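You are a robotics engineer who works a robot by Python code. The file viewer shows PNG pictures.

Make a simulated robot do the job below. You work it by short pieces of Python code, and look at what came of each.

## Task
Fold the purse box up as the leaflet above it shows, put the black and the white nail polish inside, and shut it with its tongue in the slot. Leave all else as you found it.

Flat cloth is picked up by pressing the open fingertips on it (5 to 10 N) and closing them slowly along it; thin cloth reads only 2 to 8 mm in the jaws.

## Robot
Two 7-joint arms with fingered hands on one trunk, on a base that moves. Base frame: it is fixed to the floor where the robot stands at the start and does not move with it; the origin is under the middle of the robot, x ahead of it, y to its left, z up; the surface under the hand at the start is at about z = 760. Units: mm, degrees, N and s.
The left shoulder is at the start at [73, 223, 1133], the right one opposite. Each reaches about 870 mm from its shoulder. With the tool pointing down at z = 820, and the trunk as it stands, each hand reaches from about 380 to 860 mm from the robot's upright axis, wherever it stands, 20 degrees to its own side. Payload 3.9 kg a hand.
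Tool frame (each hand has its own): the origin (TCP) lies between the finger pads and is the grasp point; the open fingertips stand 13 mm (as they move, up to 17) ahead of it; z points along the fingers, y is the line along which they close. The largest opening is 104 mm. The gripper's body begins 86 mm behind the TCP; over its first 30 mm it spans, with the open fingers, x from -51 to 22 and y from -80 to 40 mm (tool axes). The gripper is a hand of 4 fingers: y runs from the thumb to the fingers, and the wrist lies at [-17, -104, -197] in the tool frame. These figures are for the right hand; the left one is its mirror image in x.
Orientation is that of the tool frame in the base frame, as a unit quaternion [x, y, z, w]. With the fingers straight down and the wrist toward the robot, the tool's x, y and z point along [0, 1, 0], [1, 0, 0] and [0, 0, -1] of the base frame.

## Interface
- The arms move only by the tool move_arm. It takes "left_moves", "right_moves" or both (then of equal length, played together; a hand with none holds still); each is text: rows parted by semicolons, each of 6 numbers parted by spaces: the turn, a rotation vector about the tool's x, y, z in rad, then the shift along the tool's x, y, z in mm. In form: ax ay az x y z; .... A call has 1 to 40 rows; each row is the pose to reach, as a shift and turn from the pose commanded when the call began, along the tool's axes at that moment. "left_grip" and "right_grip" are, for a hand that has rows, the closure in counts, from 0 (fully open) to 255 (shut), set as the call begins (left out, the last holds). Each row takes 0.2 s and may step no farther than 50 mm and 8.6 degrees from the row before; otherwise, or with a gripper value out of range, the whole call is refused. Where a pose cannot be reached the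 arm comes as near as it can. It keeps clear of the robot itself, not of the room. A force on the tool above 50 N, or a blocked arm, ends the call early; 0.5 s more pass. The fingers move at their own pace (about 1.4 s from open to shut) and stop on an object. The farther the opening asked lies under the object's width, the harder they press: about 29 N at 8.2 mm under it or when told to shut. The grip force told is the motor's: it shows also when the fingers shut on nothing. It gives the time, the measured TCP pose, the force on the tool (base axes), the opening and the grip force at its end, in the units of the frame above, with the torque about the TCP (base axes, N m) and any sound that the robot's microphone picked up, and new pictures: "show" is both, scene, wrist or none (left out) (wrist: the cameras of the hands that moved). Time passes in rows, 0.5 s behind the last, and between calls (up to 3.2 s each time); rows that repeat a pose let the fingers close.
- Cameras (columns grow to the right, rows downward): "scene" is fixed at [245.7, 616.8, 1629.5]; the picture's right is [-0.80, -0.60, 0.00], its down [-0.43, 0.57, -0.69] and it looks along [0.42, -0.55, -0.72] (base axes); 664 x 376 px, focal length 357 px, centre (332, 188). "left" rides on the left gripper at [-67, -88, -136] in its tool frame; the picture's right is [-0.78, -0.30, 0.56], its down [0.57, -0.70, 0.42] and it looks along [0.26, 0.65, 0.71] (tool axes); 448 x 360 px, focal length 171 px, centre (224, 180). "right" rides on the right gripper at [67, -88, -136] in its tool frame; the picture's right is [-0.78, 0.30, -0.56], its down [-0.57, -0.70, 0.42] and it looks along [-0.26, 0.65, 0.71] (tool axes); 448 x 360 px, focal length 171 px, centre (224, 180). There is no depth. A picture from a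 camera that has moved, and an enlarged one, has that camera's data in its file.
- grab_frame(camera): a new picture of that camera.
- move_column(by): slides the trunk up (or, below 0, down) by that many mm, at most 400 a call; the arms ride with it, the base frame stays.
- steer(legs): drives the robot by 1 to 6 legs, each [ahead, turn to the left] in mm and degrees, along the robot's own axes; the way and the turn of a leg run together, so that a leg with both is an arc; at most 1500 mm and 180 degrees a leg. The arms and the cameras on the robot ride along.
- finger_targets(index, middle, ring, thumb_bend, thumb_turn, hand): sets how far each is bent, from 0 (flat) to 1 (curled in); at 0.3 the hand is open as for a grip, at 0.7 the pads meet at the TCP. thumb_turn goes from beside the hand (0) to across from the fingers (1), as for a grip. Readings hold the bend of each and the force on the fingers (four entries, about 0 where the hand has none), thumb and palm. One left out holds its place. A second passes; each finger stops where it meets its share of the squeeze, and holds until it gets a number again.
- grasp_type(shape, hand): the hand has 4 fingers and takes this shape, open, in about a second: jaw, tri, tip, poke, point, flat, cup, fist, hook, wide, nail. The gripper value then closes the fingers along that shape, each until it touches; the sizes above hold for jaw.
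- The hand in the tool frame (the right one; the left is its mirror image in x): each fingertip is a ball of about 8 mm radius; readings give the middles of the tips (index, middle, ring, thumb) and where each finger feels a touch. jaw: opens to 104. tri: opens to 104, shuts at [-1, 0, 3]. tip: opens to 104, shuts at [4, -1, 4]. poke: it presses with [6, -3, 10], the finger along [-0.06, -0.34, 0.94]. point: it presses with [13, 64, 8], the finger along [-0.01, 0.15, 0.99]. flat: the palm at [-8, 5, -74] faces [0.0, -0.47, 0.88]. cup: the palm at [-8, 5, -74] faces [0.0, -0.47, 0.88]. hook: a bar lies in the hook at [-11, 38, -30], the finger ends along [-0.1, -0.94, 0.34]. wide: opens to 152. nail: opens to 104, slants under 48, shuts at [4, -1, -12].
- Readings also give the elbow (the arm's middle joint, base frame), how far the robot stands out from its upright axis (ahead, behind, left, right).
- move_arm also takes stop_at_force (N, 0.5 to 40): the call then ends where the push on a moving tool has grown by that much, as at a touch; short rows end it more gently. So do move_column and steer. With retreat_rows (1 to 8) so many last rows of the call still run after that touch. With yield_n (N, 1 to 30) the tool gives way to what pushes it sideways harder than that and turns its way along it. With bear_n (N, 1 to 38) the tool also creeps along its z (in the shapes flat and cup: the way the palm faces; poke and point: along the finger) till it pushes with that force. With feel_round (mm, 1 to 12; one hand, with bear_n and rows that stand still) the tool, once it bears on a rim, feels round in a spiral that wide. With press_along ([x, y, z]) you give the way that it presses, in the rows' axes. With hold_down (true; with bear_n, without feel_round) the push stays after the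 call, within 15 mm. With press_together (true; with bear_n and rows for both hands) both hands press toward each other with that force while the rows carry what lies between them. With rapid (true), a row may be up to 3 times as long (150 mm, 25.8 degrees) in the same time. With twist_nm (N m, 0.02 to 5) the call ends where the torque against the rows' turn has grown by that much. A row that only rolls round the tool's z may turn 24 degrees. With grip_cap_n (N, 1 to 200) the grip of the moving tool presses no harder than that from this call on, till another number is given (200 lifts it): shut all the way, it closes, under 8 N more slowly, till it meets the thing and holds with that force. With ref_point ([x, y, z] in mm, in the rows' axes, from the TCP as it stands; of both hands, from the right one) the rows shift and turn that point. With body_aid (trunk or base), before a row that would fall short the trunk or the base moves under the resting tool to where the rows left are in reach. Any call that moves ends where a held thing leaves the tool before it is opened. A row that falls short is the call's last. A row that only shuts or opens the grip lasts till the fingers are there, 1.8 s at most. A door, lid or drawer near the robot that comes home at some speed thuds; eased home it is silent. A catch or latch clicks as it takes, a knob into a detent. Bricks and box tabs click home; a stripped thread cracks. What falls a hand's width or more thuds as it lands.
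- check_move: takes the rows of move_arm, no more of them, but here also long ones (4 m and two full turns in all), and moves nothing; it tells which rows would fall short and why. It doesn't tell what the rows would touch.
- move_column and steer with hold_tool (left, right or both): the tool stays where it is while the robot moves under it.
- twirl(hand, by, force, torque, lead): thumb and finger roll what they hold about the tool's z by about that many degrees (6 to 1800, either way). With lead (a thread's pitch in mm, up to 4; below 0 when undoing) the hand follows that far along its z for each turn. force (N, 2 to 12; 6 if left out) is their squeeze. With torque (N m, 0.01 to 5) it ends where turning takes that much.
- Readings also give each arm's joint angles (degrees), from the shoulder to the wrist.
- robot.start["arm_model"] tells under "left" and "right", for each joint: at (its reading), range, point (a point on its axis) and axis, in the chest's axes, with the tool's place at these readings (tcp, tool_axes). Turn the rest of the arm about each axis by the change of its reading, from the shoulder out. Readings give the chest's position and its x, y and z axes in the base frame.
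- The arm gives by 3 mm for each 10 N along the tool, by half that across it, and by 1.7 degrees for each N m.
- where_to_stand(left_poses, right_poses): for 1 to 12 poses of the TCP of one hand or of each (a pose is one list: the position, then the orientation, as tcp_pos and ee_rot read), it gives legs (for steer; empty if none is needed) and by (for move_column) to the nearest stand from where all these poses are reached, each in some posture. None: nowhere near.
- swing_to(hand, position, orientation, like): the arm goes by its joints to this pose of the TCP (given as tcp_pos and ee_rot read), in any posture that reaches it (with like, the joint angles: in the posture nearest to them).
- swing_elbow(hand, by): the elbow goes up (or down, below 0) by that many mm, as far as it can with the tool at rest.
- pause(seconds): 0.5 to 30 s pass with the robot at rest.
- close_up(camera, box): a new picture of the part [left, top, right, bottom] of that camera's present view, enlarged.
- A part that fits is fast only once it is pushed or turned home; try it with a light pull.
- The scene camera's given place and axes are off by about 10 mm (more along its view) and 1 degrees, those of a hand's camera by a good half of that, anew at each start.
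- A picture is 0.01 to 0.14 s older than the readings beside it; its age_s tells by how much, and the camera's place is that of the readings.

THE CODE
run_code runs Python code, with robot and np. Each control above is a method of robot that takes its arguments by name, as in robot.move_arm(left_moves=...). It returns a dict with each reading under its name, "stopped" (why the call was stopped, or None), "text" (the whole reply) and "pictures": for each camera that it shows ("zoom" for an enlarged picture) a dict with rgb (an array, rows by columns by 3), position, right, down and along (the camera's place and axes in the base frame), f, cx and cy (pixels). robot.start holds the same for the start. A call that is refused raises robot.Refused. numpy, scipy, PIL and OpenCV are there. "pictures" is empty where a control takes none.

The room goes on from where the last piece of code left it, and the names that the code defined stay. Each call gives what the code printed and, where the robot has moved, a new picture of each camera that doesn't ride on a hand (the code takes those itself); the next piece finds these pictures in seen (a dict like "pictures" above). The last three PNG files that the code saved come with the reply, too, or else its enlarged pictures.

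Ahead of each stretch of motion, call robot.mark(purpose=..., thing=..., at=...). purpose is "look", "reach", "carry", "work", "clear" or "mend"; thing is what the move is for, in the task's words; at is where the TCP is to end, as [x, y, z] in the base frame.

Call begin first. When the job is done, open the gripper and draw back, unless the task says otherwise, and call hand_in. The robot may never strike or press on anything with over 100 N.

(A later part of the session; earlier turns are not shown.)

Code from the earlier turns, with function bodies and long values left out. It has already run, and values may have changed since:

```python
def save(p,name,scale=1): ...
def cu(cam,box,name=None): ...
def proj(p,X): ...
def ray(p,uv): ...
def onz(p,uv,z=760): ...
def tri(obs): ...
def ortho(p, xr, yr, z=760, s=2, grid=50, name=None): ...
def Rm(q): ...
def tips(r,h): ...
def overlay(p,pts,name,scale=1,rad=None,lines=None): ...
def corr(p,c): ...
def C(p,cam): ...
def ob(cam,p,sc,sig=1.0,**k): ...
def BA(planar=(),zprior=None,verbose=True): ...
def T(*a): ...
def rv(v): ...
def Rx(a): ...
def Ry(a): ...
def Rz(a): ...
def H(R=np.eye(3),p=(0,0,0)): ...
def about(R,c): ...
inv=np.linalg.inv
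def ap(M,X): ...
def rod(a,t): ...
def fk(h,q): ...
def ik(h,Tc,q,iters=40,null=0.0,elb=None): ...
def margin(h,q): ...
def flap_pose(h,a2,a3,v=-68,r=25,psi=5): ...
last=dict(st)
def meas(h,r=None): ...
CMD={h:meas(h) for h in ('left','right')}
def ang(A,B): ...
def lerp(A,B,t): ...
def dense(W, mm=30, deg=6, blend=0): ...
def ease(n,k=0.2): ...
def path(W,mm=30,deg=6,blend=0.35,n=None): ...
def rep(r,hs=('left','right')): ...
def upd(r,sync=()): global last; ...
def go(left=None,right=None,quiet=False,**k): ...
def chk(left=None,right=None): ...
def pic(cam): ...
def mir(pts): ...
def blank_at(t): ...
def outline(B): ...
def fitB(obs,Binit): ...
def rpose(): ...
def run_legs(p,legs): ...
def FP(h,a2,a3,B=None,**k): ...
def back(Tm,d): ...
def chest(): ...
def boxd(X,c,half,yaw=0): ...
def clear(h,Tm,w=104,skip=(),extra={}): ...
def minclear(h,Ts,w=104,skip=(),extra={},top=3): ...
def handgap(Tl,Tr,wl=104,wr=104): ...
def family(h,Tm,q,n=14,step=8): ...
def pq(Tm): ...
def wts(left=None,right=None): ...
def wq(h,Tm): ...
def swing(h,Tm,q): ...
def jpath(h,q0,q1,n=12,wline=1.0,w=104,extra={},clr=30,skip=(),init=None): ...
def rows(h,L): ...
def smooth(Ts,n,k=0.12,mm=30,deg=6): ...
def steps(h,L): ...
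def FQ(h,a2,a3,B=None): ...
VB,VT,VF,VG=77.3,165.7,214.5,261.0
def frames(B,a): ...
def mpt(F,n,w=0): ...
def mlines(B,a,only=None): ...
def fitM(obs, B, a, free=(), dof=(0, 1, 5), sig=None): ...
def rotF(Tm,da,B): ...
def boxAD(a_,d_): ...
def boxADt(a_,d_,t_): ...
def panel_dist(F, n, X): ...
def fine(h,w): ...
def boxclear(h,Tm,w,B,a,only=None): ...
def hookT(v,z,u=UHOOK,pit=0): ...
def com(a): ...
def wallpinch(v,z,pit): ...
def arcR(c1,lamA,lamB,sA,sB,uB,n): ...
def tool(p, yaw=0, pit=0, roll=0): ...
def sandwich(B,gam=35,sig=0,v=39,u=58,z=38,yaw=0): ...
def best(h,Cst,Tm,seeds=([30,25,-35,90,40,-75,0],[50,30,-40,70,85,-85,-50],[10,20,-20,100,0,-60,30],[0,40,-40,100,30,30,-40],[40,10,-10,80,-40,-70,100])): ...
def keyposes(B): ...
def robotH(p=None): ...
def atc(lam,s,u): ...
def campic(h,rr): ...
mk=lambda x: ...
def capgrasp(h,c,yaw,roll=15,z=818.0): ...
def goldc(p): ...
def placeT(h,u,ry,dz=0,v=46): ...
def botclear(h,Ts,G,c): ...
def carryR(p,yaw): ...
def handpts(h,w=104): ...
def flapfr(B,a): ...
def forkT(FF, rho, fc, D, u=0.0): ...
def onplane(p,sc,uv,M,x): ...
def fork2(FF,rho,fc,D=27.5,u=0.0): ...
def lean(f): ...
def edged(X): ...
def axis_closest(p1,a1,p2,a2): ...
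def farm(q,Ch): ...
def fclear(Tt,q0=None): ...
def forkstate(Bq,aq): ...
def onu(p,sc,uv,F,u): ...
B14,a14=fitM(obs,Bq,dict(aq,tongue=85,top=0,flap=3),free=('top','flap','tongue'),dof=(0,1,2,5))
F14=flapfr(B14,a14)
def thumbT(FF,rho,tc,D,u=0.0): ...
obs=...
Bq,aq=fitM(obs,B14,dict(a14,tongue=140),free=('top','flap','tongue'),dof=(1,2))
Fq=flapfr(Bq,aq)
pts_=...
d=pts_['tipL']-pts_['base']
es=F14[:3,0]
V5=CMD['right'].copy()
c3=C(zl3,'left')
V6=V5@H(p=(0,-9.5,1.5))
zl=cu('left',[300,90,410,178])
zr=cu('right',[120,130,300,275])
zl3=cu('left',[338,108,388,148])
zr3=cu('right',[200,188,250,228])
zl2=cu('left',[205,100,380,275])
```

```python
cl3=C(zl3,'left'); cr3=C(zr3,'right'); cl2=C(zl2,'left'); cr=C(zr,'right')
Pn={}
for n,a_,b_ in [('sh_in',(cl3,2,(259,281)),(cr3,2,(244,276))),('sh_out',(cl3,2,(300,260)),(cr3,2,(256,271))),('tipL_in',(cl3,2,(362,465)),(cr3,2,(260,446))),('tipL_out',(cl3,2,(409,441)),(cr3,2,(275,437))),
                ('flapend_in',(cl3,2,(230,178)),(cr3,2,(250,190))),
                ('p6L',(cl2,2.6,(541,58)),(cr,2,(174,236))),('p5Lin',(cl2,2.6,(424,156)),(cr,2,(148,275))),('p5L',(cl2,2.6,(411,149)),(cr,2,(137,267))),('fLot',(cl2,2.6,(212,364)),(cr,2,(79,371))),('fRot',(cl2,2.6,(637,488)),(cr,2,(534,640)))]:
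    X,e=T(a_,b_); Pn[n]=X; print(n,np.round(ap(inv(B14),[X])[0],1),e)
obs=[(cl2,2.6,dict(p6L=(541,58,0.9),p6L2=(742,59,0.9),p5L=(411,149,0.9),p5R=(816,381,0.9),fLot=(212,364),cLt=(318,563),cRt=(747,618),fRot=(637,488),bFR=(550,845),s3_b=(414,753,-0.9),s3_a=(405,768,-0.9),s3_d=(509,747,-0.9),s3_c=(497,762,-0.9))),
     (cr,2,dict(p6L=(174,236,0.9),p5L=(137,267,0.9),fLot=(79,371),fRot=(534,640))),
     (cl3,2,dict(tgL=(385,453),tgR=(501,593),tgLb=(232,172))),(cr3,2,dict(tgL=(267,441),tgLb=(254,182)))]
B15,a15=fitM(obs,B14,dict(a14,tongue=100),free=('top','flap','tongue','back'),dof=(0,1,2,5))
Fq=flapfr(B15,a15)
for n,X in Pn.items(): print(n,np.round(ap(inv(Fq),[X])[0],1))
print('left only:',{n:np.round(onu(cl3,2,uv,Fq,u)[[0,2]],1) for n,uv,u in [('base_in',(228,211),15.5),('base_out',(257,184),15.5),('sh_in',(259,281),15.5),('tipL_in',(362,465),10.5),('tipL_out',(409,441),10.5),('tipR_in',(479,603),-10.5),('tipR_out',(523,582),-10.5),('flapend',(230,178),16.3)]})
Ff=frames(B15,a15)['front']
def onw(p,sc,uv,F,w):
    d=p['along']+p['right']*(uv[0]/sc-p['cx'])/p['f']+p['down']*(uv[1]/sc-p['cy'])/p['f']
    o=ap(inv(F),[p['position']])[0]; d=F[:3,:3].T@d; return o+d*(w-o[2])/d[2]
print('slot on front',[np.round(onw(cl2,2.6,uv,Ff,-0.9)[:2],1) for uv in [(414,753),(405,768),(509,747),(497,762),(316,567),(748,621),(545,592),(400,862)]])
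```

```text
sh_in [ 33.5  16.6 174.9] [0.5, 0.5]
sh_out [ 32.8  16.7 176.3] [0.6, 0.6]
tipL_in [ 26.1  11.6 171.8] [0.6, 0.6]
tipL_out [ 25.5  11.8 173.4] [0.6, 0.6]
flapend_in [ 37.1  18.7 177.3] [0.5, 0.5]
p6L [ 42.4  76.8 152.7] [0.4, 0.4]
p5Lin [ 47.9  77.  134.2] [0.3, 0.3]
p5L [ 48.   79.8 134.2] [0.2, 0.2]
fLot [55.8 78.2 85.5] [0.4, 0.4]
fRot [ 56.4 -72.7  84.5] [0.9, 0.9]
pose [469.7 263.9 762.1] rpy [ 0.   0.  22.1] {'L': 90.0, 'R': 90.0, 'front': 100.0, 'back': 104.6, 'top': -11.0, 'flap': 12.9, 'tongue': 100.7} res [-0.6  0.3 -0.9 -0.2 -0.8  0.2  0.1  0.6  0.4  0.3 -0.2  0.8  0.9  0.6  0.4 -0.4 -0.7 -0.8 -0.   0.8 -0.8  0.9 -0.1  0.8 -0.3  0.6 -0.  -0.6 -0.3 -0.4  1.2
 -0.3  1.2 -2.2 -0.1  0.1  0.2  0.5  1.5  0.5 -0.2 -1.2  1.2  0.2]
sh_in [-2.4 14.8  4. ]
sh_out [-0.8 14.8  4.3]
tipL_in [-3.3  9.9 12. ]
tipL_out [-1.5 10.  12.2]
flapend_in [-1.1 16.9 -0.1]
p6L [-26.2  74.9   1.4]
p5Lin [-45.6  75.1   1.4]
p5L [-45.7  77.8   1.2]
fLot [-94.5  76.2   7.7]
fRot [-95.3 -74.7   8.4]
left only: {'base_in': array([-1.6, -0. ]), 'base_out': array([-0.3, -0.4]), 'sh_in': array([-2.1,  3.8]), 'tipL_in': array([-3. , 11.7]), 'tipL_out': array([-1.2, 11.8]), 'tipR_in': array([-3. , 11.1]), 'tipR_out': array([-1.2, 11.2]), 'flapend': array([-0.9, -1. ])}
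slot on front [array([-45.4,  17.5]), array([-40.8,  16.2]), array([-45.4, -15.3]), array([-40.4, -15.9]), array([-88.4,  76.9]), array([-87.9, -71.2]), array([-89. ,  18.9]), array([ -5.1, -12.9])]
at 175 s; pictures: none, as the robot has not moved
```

```python
NAIL=np.array([2.8,10.6]); FY=20.5
def pushT(B,a,p,sb=None,sn=None,u=0.0,extra=0.0,info=False):
    F=inv(B)@frames(B,a)['flap']; es_=F[:3,0]; en=F[:3,2]; o=ap(F,[(VF,0,0)])[0]
    pr=np.radians(p); y=np.array([np.cos(pr),0,np.sin(pr)]); z=np.array([np.sin(pr),0,-np.cos(pr)]); R=np.array([np.cross(y,z),y,z]).T
    nv=NAIL[0]*y+NAIL[1]*z; h=max(6.9,nv@en)
    if sb is None: sb=sn-nv@es_
    c=o+sb*es_-(0.9+h-extra)*en+np.array([0,u,0])
    Tt=B@H(R,c)@H(p=(1.3,-FY,-3.8))
    if info: return Tt,dict(sb=round(sb,1),ct=round(sb+(nv@es_ if nv@en>6.9 else 0),1),nail=bool(nv@en>6.9),c=np.round(c[[0,2]],1).tolist())
    return Tt
a0c=dict(a15,back=101.5,tongue=98)
print(np.round(ap(inv(B15),tips(last,'right')),1), 'pitch',np.degrees(np.arccos(-(inv(B15)@CMD['right'])[2,2])))
keys=[(0,10,19,37.5),(10,15,20,38),(22,17,21,39),(36,17,22,40),(50,17,24,41.5),(64,17,26,42),(78.5,18,29,41.5)]
WP=[]
for th,ph,p,sb in keys:
    a_=dict(a0c,top=th,flap=ph); Tt,i_=pushT(B15,a_,p,sb=sb,info=True); WP.append(Tt)
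    print(th,ph,p,i_,'thumb',np.round(ap(inv(B15)@Tt,[(0,-FY,3)])[0],0),boxclear('right',Tt,26,B15,a_,only=['front','tongue','top']),'gap',round(handgap(meas('left'),Tt,55,26)),minclear('right',[Tt],26)[:1])
WQ=[]
for ph,p in [(30,33),(42,38),(54,43),(66,48),(80,51)]:
    a_=dict(a0c,top=78.5,flap=ph); Tt,i_=pushT(B15,a_,p,sn=37.5,info=True); WQ.append(Tt)
    print(ph,p,i_,'thumb',np.round(ap(inv(B15)@Tt,[(0,-FY,3)])[0],0),boxclear('right',Tt,26,B15,a_,only=['front','tongue','top']),'gap',round(handgap(meas('left'),Tt,55,26)),minclear('right',[Tt],26)[:2])
q=np.array(last['right_joint angles']); off=inv(chest()@fk('right',q)[0])@meas('right')
Pp=path([CMD['right']]+WP,mm=14,deg=5)
print(len(Pp),chk(None,Pp+WQ)['text'][:200])
for K in WP[::2]+WQ: print(fclear(K))
```

```text
[[ 51.8   6.8 173.2]
 [ 52.1 -12.8 172.9]
 [ 52.3 -32.4 175. ]
 [ 17.8  -0.3 163. ]] pitch 17.758338356613493
0 10 19 {'sb': 37.5, 'ct': 37.5, 'nail': False, 'c': [43.5, 172.2]} thumb [  4.   1. 160.] {'front': 66.3, 'tongue': 1.5, 'top': 29.8} gap 116 [('shelf', 138)]
10 15 20 {'sb': 38, 'ct': 38, 'nail': False, 'c': [25.5, 167.2]} thumb [-13.   1. 154.] {'front': 65.7, 'tongue': 2.9, 'top': 30.2} gap 112 [('pink', 143)]
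22 17 21 {'sb': 39, 'ct': 39, 'nail': False, 'c': [7.6, 158.1]} thumb [-31.   1. 144.] {'front': 64.0, 'tongue': 2.3, 'top': 31.0} gap 107 [('pink', 134)]
36 17 22 {'sb': 40, 'ct': 40, 'nail': False, 'c': [-9.0, 143.9]} thumb [-47.   1. 129.] {'front': 54.1, 'tongue': 1.8, 'top': 31.9} gap 99 [('pink', 123)]
50 17 24 {'sb': 41.5, 'ct': np.float64(33.1), 'nail': True, 'c': [-22.3, 125.9]} thumb [-60.   1. 110.] {'front': 45.9, 'tongue': 1.0, 'top': 33.2} gap 85 [('table', 104)]
64 17 26 {'sb': 42, 'ct': np.float64(35.2), 'nail': True, 'c': [-29.9, 106.5]} thumb [-67.   1.  89.] {'front': 40.5, 'tongue': 2.2, 'top': 33.9} gap 72 [('table', 84)]
78.5 18 29 {'sb': 41.5, 'ct': np.float64(36.7), 'nail': True, 'c': [-31.9, 84.0]} thumb [-68.   1.  65.] {'front': 36.9, 'tongue': 3.5, 'top': 33.7} gap 59 [('table', 59)]
30 33 {'sb': np.float64(40.9), 'ct': np.float64(37.5), 'nail': True, 'c': [-30.2, 76.0]} thumb [-65.   1.  54.] {'front': 33.9, 'tongue': 4.3, 'top': 33.1} gap 54 [('table', 49), ('pink', 92)]
42 38 {'sb': np.float64(39.6), 'ct': np.float64(37.5), 'nail': True, 'c': [-26.3, 68.8]} thumb [-59.   1.  44.] {'front': 28.9, 'tongue': 5.2, 'top': 31.9} gap 49 [('table', 38), ('pink', 90)]
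54 43 {'sb': np.float64(38.2), 'ct': np.float64(37.5), 'nail': True, 'c': [-21.2, 62.7]} thumb [-52.   1.  35.] {'front': 22.8, 'tongue': 6.0, 'top': 29.9} gap 45 [('table', 29), ('pink', 89)]
66 48 {'sb': np.float64(36.9), 'ct': np.float64(37.5), 'nail': True, 'c': [-14.9, 57.7]} thumb [-43.   1.  28.] {'front': 15.8, 'tongue': 6.8, 'top': 27.6} gap 41 [('table', 21), ('pink', 88)]
80 51 {'sb': np.float64(34.8), 'ct': np.float64(37.5), 'nail': True, 'c': [-6.5, 54.3]} thumb [-33.   1.  23.] {'front': 7.0, 'tongue': 8.0, 'top': 23.0} gap 39 [('table', 16), ('pink', 87)]
every row is in reach
right fingertips at the last pose, as now bent (base frame): [[459.0, 270.0, 816.0], [467.0, 252.0, 815.0], [474.0, 233.0, 818.0], [439.0, 252.0, 786.0]]
13 every row is in reach
right fingertips at the last pose, as now bent (base frame): [[459.0, 270.0, 816.0], [467.0, 252.0, 815.0], [474.0, 233.0, 818.0], [439.0, 252.0, 786.0]]
(302.5, 332.1, [26, 4, -50, 114, -28, -99, 56], np.float64(0.0))
(297.4, 322.9, [21, 6, -57, 117, -34, -100, 59], np.float64(0.0))
(277.6, 298.7, [15, 9, -64, 118, -42, -96, 65], np.float64(0.0))
(242.3, 260.0, [11, 13, -68, 113, -49, -90, 74], np.float64(0.0))
(228.4, 246.4, [11, 15, -70, 111, -54, -87, 79], np.float64(0.0))
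(212.3, 230.9, [11, 16, -71, 107, -59, -84, 84], np.float64(0.0))
(196.3, 215.5, [11, 17, -71, 103, -64, -83, 89], np.float64(0.0))
(180.9, 200.3, [12, 17, -72, 99, -69, -82, 94], np.float64(0.0))
(167.8, 187.3, [12, 17, -72, 96, -72, -81, 97], np.float64(0.0))
at 175 s; pictures: scene
```

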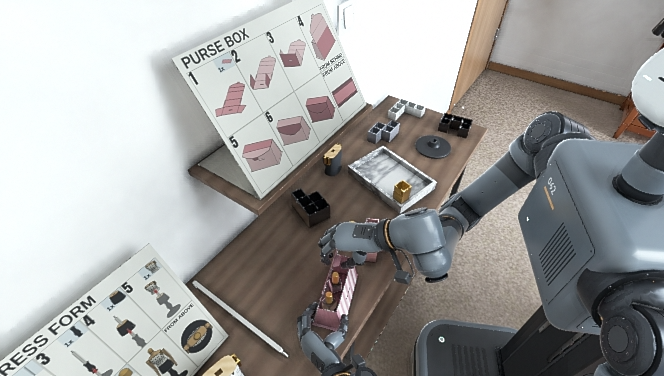

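```python
keys=[(0,10,19,37.5),(10,15,20,38),(22,17,21,38.5),(36,17,22,39),(50,17,24,40.5),(64,17,26,41.5),(78.5,18,29,41.5)]
WP=[pushT(B15,dict(a0c,top=th,flap=ph),p,sb=sb) for th,ph,p,sb in keys]+[WQ[0]]
Pp=path([CMD['right']]+WP,mm=13,deg=5)
robot.mark(purpose='work',thing='purse box top, folded down (step 5)',at=[float(x) for x in WP[-1][:3,3]])
r=go(right=Pp)
print(len(Pp),np.round(ap(inv(B15),tips(last,'right')),1),last['right_fingertips'],last.get('right_touch'),last['left_finger forces'],last['left_wrist_force'])
zl=cu('left',[190,140,390,300]); save(zl,'zl.png',2.4)
zr=cu('right',[60,140,300,333]); save(zr,'zr.png',2.4)
zs=cu('scene',[295,250,385,340]); save(zs,'zs.png',1.5)
```

```text
t 178.2 stopped: None {}
  right pos [424.1 247.2 831.9] dcmd [0.7 0.7 1.7] dang 0.1 F [-0.6, -0.6, 2.4] T [0.04, -0.08, -0.01] w 27.7 gf 0.0 ff [1.5, 1.2, 0.0, 0.1, 0.0, 0.0] q [13, 16, -71, 110, -52, -89, 80]
  | right joints allow a turn about the tool's z of: [40.0, -330.0]
15 [[-28.2   9.9  78.5]
 [-30.5 -10.1  77.7]
 [-30.5 -29.1  80.7]
 [-64.7   2.   56.2]] [[8.2, 21.8, 3.8], [-11.8, 19.5, 3.2], [-30.8, 21.1, 0.6], [0.3, -21.0, 2.6]] [[12.2, 22.1, 12.8], [-13.0, 17.8, 11.8], None, None] [9.0, 6.5, 1.8, 0.1, 17.4, 0.0] [-1.3, 0.7, 0.4]
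at 178 s; pictures: scene, zl.png, zr.png, zs.png
```

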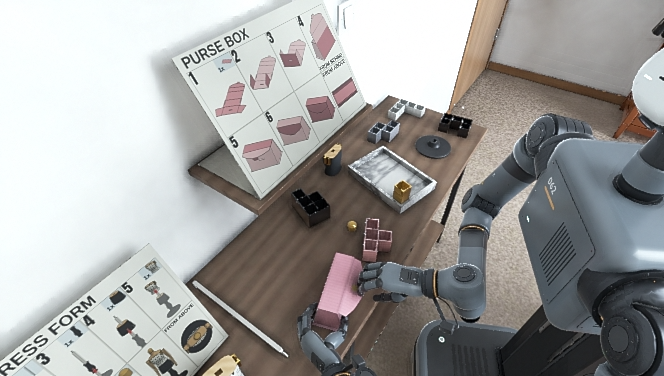

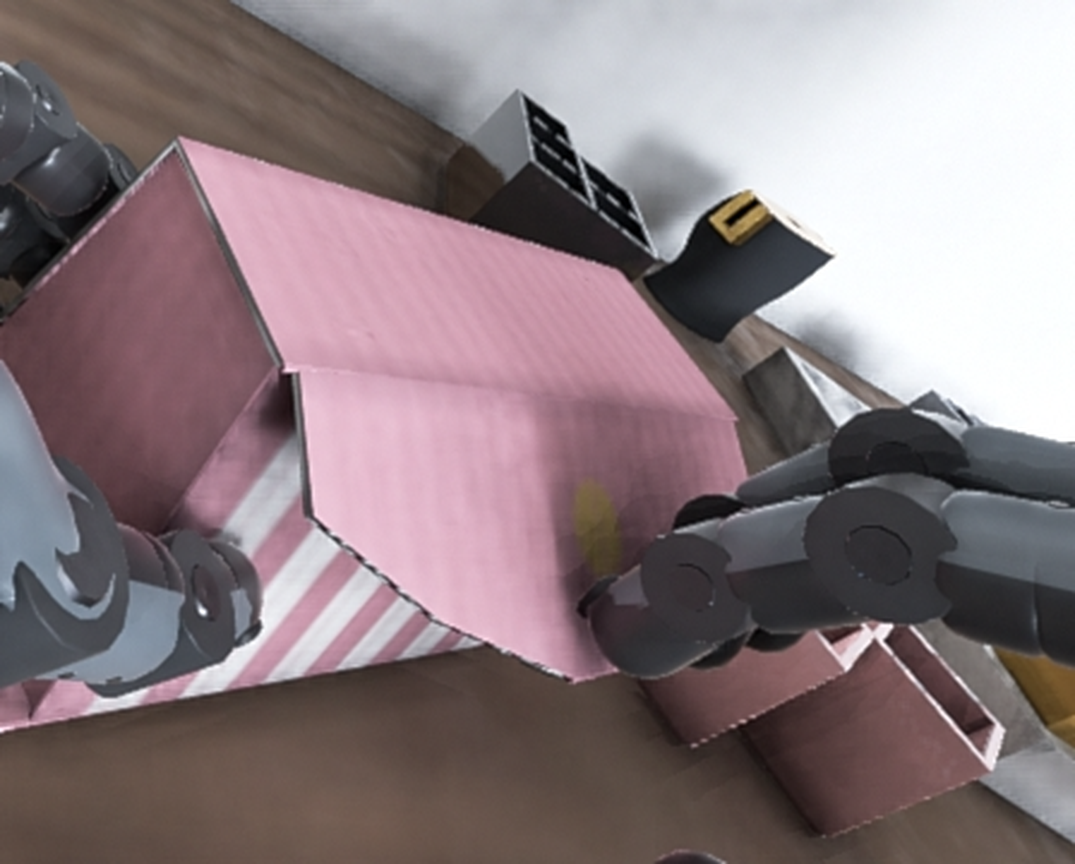

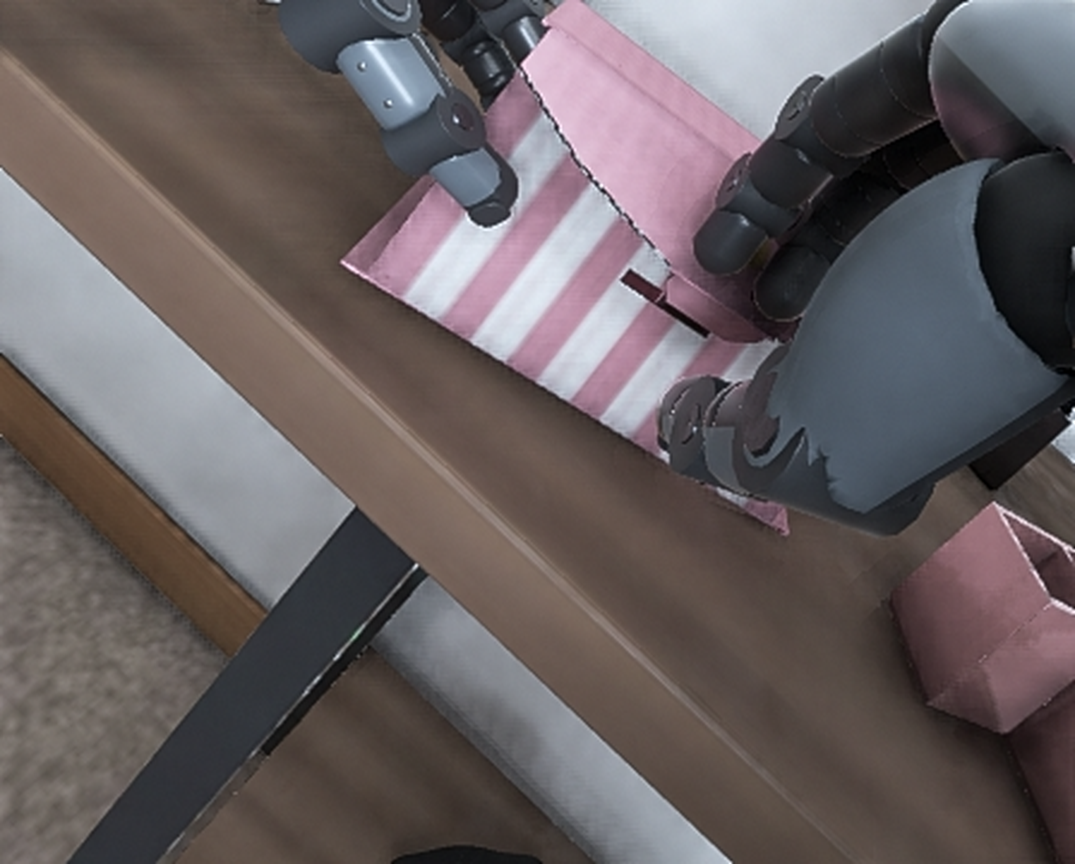

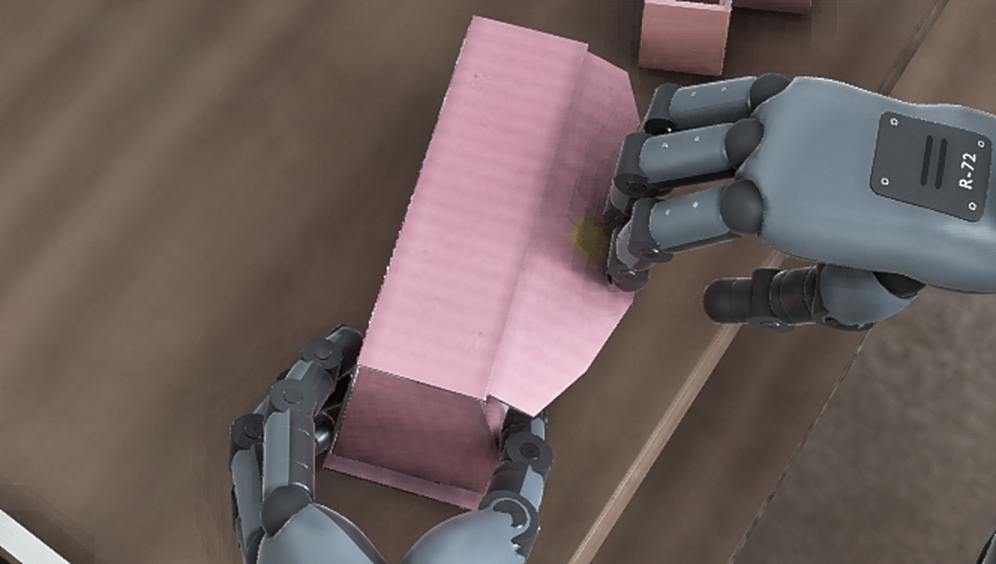

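```python
cl=C(zl,'left'); cr=C(zr,'right'); cs=C(zs,'scene')
zr3=cu('right',[185,190,245,238]); save(zr3,'zr3.png',2.2)
obs=[(cl,2.4,dict(p4L=(181,137,-0.9),p5L=(284,368,-0.9),p4R=(620,268,-0.9),p5R=(737,419,-0.9),p6L=(313,515,-0.9),p6L2=(432,616,-0.9),tgLb=(573,679,-0.9))),
     (cr,2.4,dict(bFL=(342,263),bFR=(788,533),s3_a=(621,281,-0.9),s3_b=(629,268,-0.9),s3_c=(706,338,-0.9),p6L=(521,66,-0.9),p5L=(543,22,-0.9),tgLb=(672,271,-0.9))),
     (cs,1.5,dict(p4L=(358,364,-0.9),p4R=(474,15,-0.9),p5L=(486,399,-0.9),p5R=(587,43,-0.9),p6L=(535,417,-0.9),p6R=(629,72,-0.9),bBL=(324,466)))]
B16,a16=fitM(obs,B15,dict(a0c,top=78.5,flap=28),free=('back','top','flap'),dof=(0,1,2,5))
B16r,a16r=fitM(obs[1:2],B16,a16,free=('flap',),dof=(0,1,2))
B16l,a16l=fitM(obs[0:1],B16,a16,free=('flap',),dof=(0,1,2))
Fh=frames(B16,a16)['flap']@H(p=(VF,0,0))
print('touch',np.round(ap(inv(Fh)@meas('right'),[t for t in last['right_touch'] if t]),1))
print('hinge',np.round(ap(inv(B16),[Fh[:3,3]]),1))
```

```text
pose [467.3 261.4 762.6] rpy [ 0.   0.  21.5] {'L': 90.0, 'R': 90.0, 'front': 100.0, 'back': 99.4, 'top': 81.8, 'flap': 28.4, 'tongue': 98.0} res [-0.5 -0.2  1.2  0.4 -0.5  0.8  2.   1.4  0.5  1.3  1.2  2.5  0.2  1.8 -0.4 -0.8  0.5  0.2 -0.3  0.   0.1  0.2  0.2  0.4 -0.8  0.1 -0.1 -1.3 -0.6  0.8 -2.6
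 -0.7 -2.4 -0.6 -1.4 -0.1 -0.6 -0.4 -1.4 -0.5 -1.6 -0.  -0.1 -0.5]
pose [468.9 261.5 761.6] rpy [ 0.   0.  21.5] {'L': 90.0, 'R': 90.0, 'front': 100.0, 'back': 99.4, 'top': 81.8, 'flap': 25.9, 'tongue': 98.0} res [ 0.3 -0.6  0.1 -0.3 -0.4  0.2  0.1  0.4 -0.1  0.4 -0.3  0.2  0.1 -0.5  0.3  0.1]
pose [469.7 260.6 761.8] rpy [ 0.   0.  21.5] {'L': 90.0, 'R': 90.0, 'front': 100.0, 'back': 99.4, 'top': 81.8, 'flap': 28.1, 'tongue': 98.0} res [-0.4 -0.6  1.  -0.6 -1.6  0.2  0.6  0.2  0.3 -0.1  0.7  0.8 -0.6 -0. ]
touch [[ 37.2  15.1  -3.3]
 [ 41.4 -10.1  -3.9]]
hinge [[14.1 -0.  86.2]]
at 178 s; pictures: zr3.png
```

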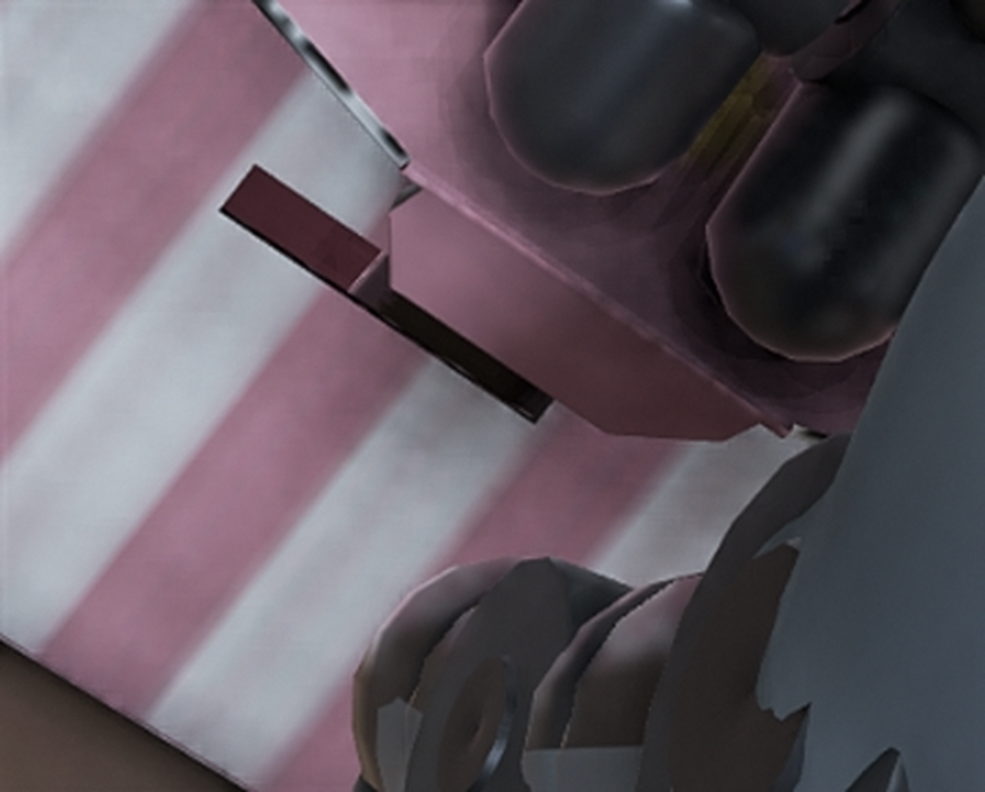

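```python
NAIL=np.array([0.0,9.0]); FY=20.6
Bw,aw=B16r,a16r
Fh=frames(Bw,aw)['flap']@H(p=(VF,0,0))
nailT=np.array([-1.3,FY+NAIL[0],3.8+NAIL[1]])
print('nail now (meas, cmd)',np.round(ap(inv(Fh)@meas('right'),[nailT]),1),np.round(ap(inv(Fh)@CMD['right'],[nailT]),1))
sn=float(ap(inv(Fh)@CMD['right'],[nailT])[0][0]); print(sn)
def Q(ph,p,sn_=None,**k): return pushT(Bw,dict(aw,flap=ph),p,sn=sn if sn_ is None else sn_,**k)
WQ=[Q(36,36),Q(45,40.5),Q(54,45),Q(63,49)]
Pq=path([CMD['right']]+WQ,mm=6,deg=4)
for K in Pq: print(np.round(ap(inv(Bw)@K,[nailT,(0,-21,3)]),1).tolist(),minclear('right',[K],26)[:1])
robot.mark(purpose='work',thing='purse box flap, tongue to the slot (step 6)',at=[float(x) for x in WQ[-1][:3,3]])
r=go(right=Pq)
print(last['right_fingertips'],last.get('right_touch'),last['left_finger forces'],last['left_wrist_force'])
zl=cu('left',[190,140,390,300]); save(zl,'zl.png',2.4)
zr=cu('right',[90,120,290,280]); save(zr,'zr.png',2.4)
zr3=cu('right',[185,182,245,230]); save(zr3,'zr3.png',2.2)
```

```text
nail now (meas, cmd) [[39.7  2.1 -3. ]] [[41.3  1.7 -1.9]]
41.315470203488296
[[-22.6, 1.3, 67.3], [-62.6, 2.3, 52.4]] [('table', 46)]
[[-20.1, 0.3, 63.1], [-59.6, 1.6, 47.0]] [('table', 41)]
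[[-17.1, -0.0, 59.3], [-55.8, 1.3, 41.1]] [('table', 35)]
[[-13.9, 0.0, 55.8], [-51.4, 1.3, 35.5]] [('table', 29)]
[[-10.2, 0.0, 52.8], [-46.5, 1.3, 30.3]] [('table', 24)]
[[-6.3, 0.0, 50.3], [-41.4, 1.3, 26.0]] [('table', 19)]
[[-4.7, 0.0, 49.3], [-39.4, 1.3, 24.4]] [('table', 18)]
t 180.1 stopped: None {}
  right pos [443.8 252.4 805. ] dcmd [ 1.3 -0.1  1.2] dang 0.4 F [-1.5, -0.5, 1.5] T [0.03, -0.03, 0.03] w 25.5 gf 0.1 ff [2.2, 0.0, 0.0, 0.1, 0.1, 0.1] q [16, 19, -75, 98, -66, -85, 97]
  | right joints allow a turn about the tool's z of: [50.0, -260.0]
[[9.7, 20.3, 4.0], [-10.9, 20.7, 5.0], [-30.8, 21.1, 0.6], [0.3, -21.0, 2.6]] [[9.7, 21.8, 12.2], None, None, None] [9.7, 6.2, 1.8, 0.1, 16.6, 0.1] [1.7, 0.6, 1.0]
at 180 s; pictures: scene, zl.png, zr.png, zr3.png
```

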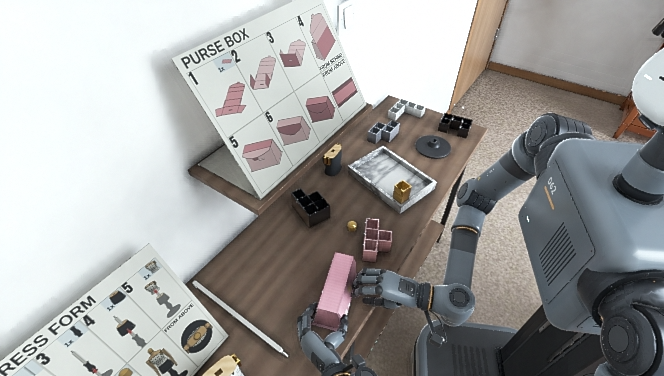

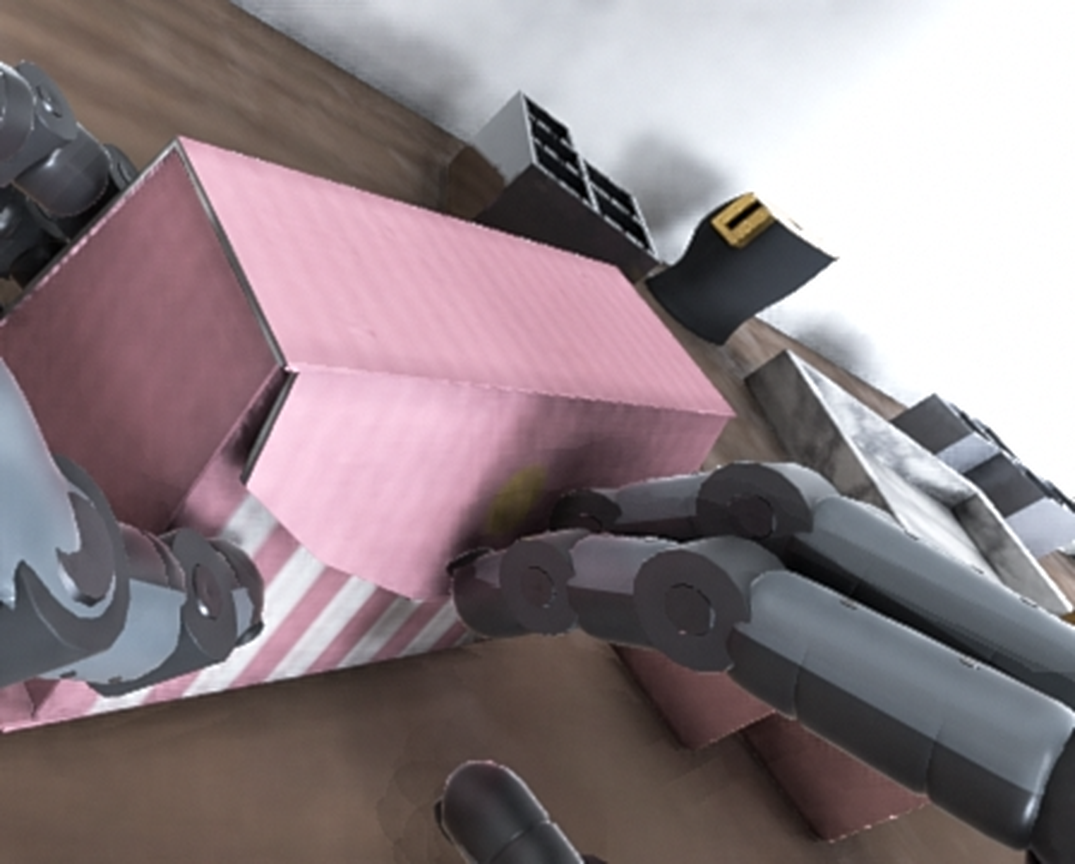

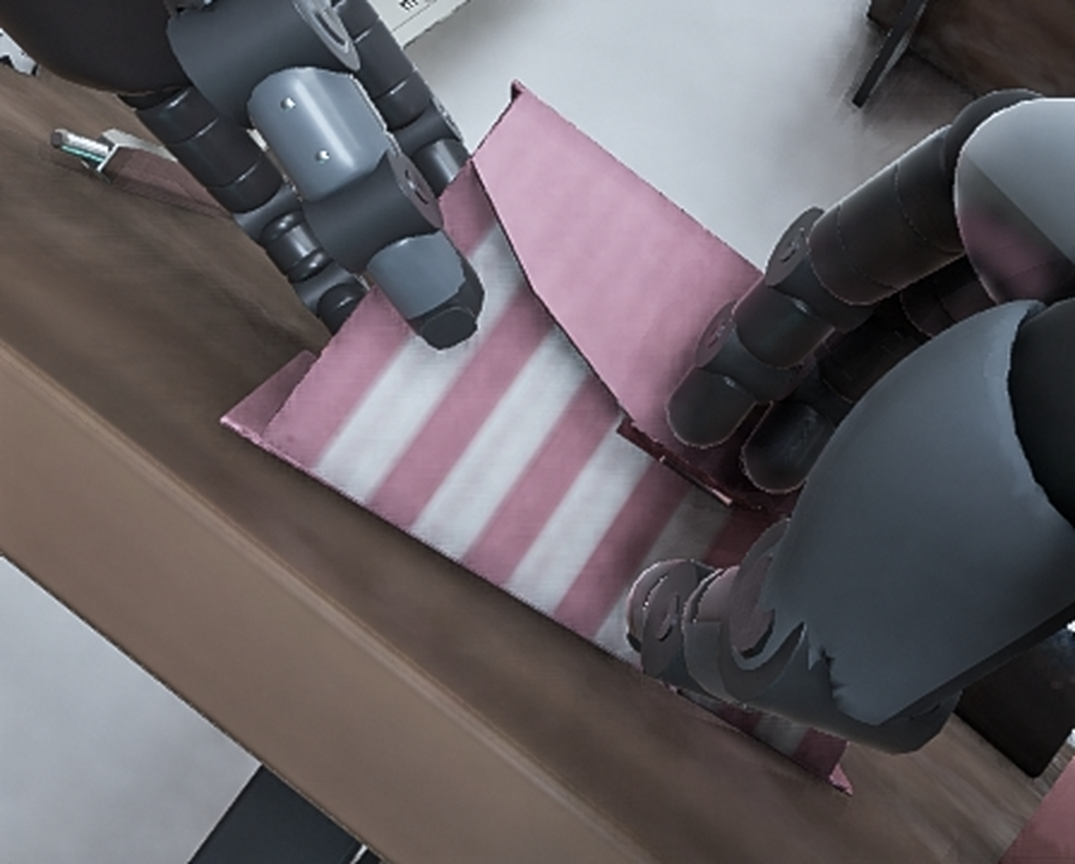

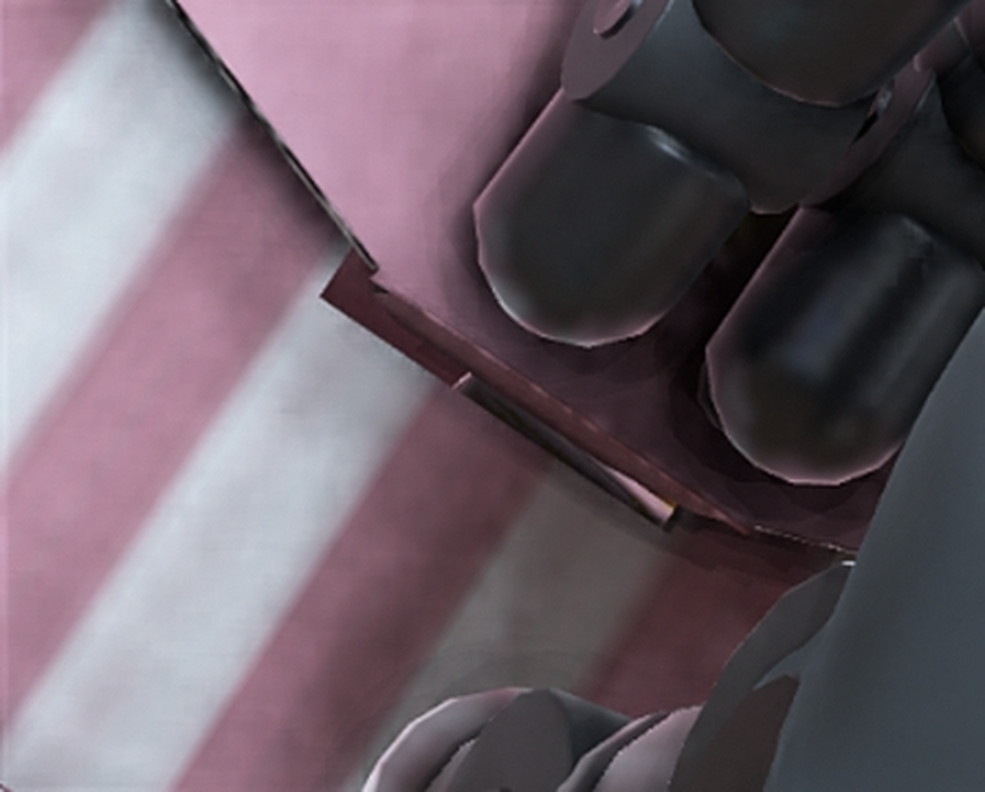

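```python
WQ2=[Q(67,50),Q(71,50.5),Q(75,51),Q(78.8,51),Q(78.8,51,extra=2.0)]
for K in WQ2: print(np.round(ap(inv(Bw)@K,[nailT,(0,-21,3)]),1).tolist(),minclear('right',[K],26)[:1])
robot.mark(purpose='work',thing='purse box tongue, into the slot (step 6)',at=[float(x) for x in WQ2[-1][:3,3]])
r=go(right=WQ2,stop_at_force=7)
print(last['right_fingertips'],last.get('right_touch'),last['left_finger forces'],last['left_wrist_force'])
print([l for l in r['text'].split('\n') if not l.startswith(('left_','right_'))])
zl=cu('left',[190,140,390,300]); save(zl,'zl.png',2.4)
zr=cu('right',[90,120,290,280]); save(zr,'zr.png',2.4)
zr3=cu('right',[185,182,245,230]); save(zr3,'zr3.png',2.2)
```

```text
[[-2.1, 0.0, 48.1], [-36.3, 1.3, 22.5]] [('table', 16)]
[[0.6, -0.0, 47.1], [-33.4, 1.3, 21.2]] [('table', 14)]
[[3.4, 0.0, 46.2], [-30.4, 1.3, 20.1]] [('table', 13)]
[[6.0, 0.0, 45.6], [-27.8, 1.3, 19.5]] [('table', 13)]
[[8.0, 0.0, 45.3], [-25.8, 1.3, 19.1]] [('table', 12)]
t 181.6 stopped: None {}
  right pos [452.7 255.  800.2] dcmd [-1.9 -2.2  1.2] dang 0.5 F [-3.6, -1.8, 1.6] T [0.01, -0.07, 0.03] w 27.6 gf 0.0 ff [4.6, 0.2, 0.0, 0.0, 0.1, 0.0] q [17, 19, -75, 95, -68, -84, 100]
  | right joints allow a turn about the tool's z of: [50.0, -260.0] | heard: click
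[[9.7, 20.3, 4.0], [-10.9, 20.7, 5.0], [-30.8, 21.1, 0.6], [0.3, -21.0, 2.6]] [[7.3, 20.3, 12.5], None, None, None] [10.0, 7.0, 2.0, 0.0, 15.7, 0.0] [3.3, 0.9, 0.5]
['time_s: 181.6', "right joints allow a turn about the tool's z of: [50.0, -260.0]", 'trunk travel left (down, up): [-585.0, 355.0]', 'robot x, y, heading: [53.5, -8.9, 29.9]', 'stands out: [616.0, 240.0, 489.0, 350.0]', 'chest position: [54.0, -8.3, 1132.6]', 'chest axes: [[0.8676, 0.4973, 0.0004], [-0.4973, 0.8676, 0.0], [-0.0003, -0.0002, 1.0]]', 'heard: click']
at 182 s; pictures: scene, zl.png, zr.png, zr3.png
```

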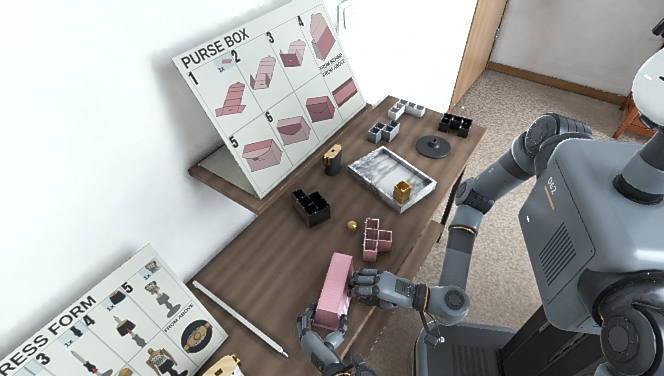

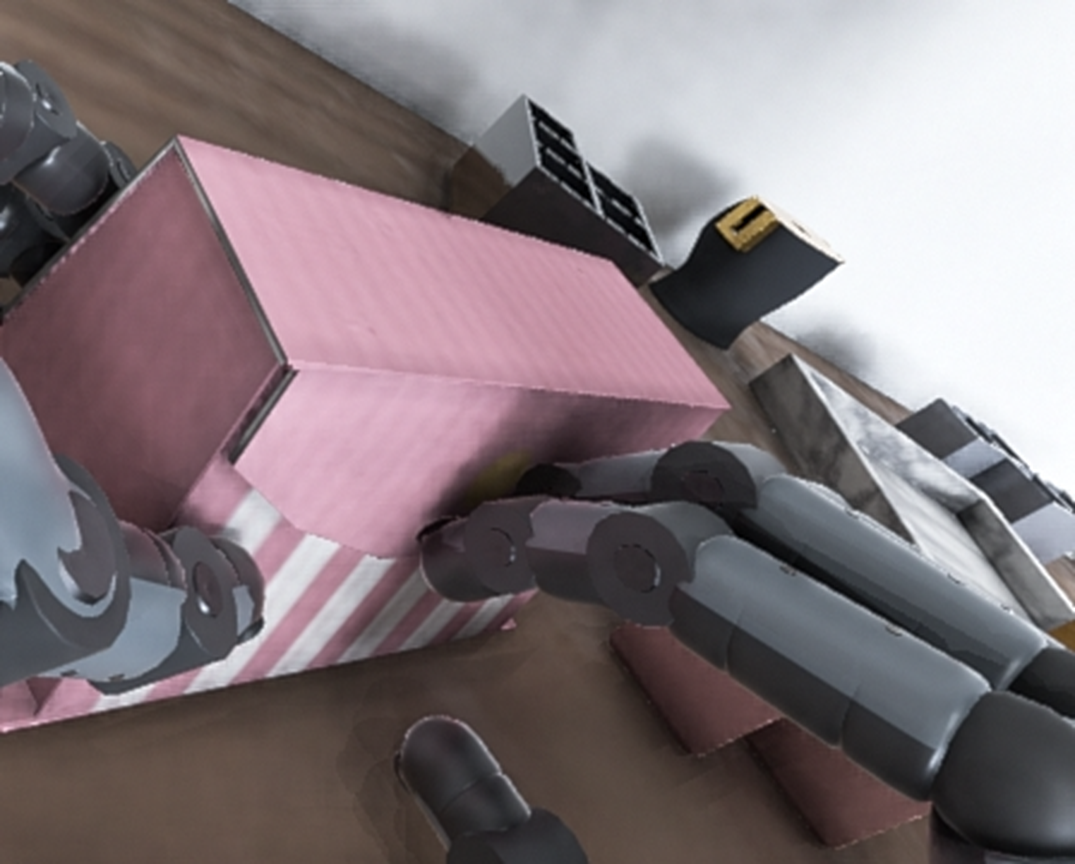

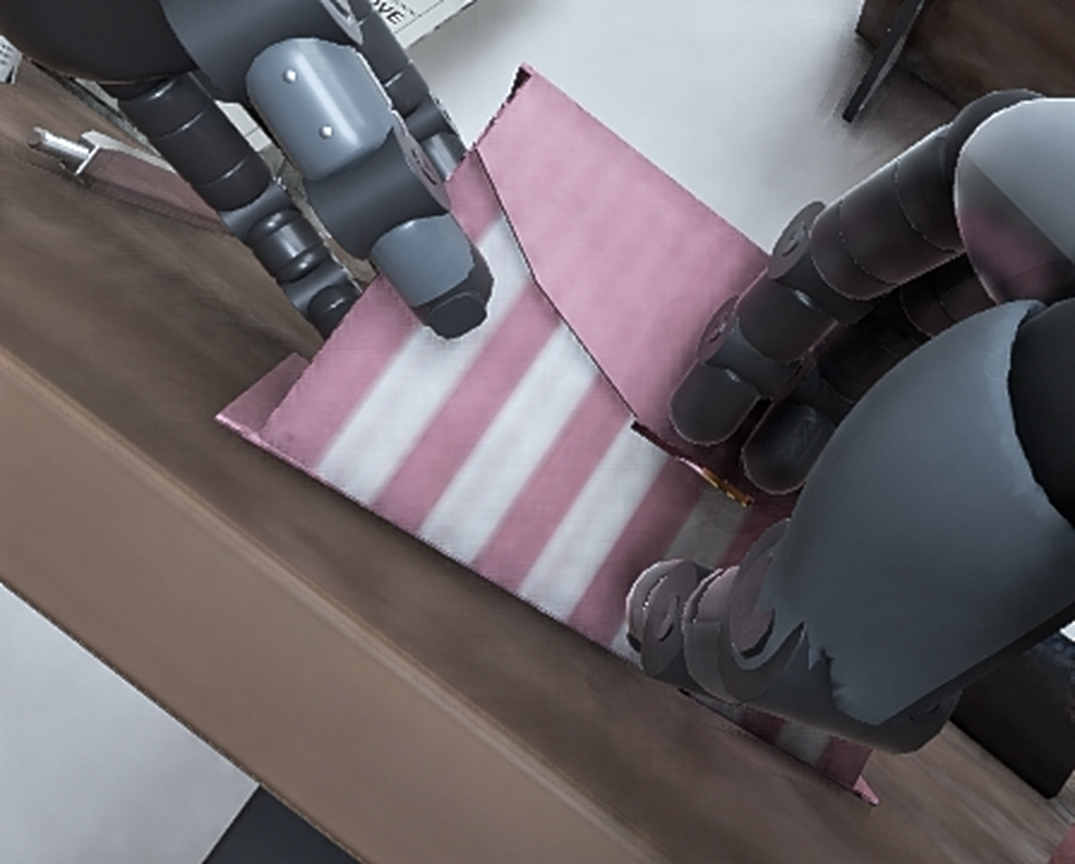

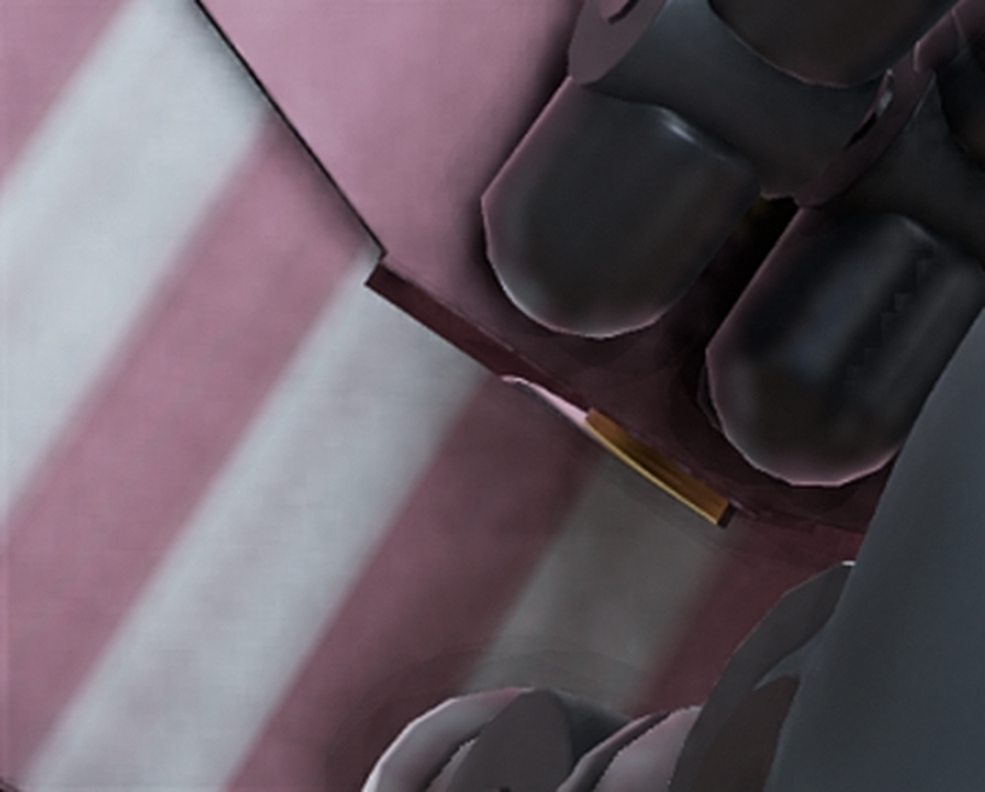

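```python
R0=CMD['right'].copy()
def shiftB(Tt,d): X=Tt.copy(); X[:3,3]+=Bw[:3,:3]@np.array(d,float); return X
R1=shiftB(R0,(-10,0,3)); R2=shiftB(R0,(-45,-5,35))
Pr=path([R0,R1,R2],mm=16,deg=6)
print(len(Pr),chk(None,Pr)['text'][:30],minclear('right',Pr,26)[:2])
robot.mark(purpose='clear',thing='purse box flap',at=[float(x) for x in R2[:3,3]])
r=go(right=Pr)
print(last['left_finger forces'],last['left_wrist_force'])
zl=cu('left',[190,140,390,300]); save(zl,'zl.png',2.4)
zr=cu('right',[90,150,290,310]); save(zr,'zr.png',2.4)
zs=cu('scene',[295,250,385,340]); save(zs,'zs.png',1.5)
```

```text
every row is in reach
right fingertips at the last pose, as now bent (base frame): [[426.0, 250.0, 847.0], [434.0, 232.0, 848.0], [439.0, 212.0, 850.0], [404.0, 232.0, 816.0]]
5 every row is in reach
right fi [('table', 15), ('pink', 85)]
t 183.1 stopped: None {}
  right pos [416.9 236.8 833.7] dcmd [ 2.3  0.7 -0.3] dang 0.5 F [0.7, 0.6, 0.9] T [-0.02, 0.01, 0.0] w 27.0 gf 0.2 ff [0.0, 0.1, 0.0, 0.0, 0.0, 0.0] q [15, 20, -78, 104, -70, -89, 93]
  | right joints allow a turn about the tool's z of: [50.0, -280.0]
[10.2, 6.2, 1.9, 0.0, 17.7, 0.0] [0.3, 0.3, 2.1]
at 183 s; pictures: scene, zl.png, zr.png, zs.png
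```

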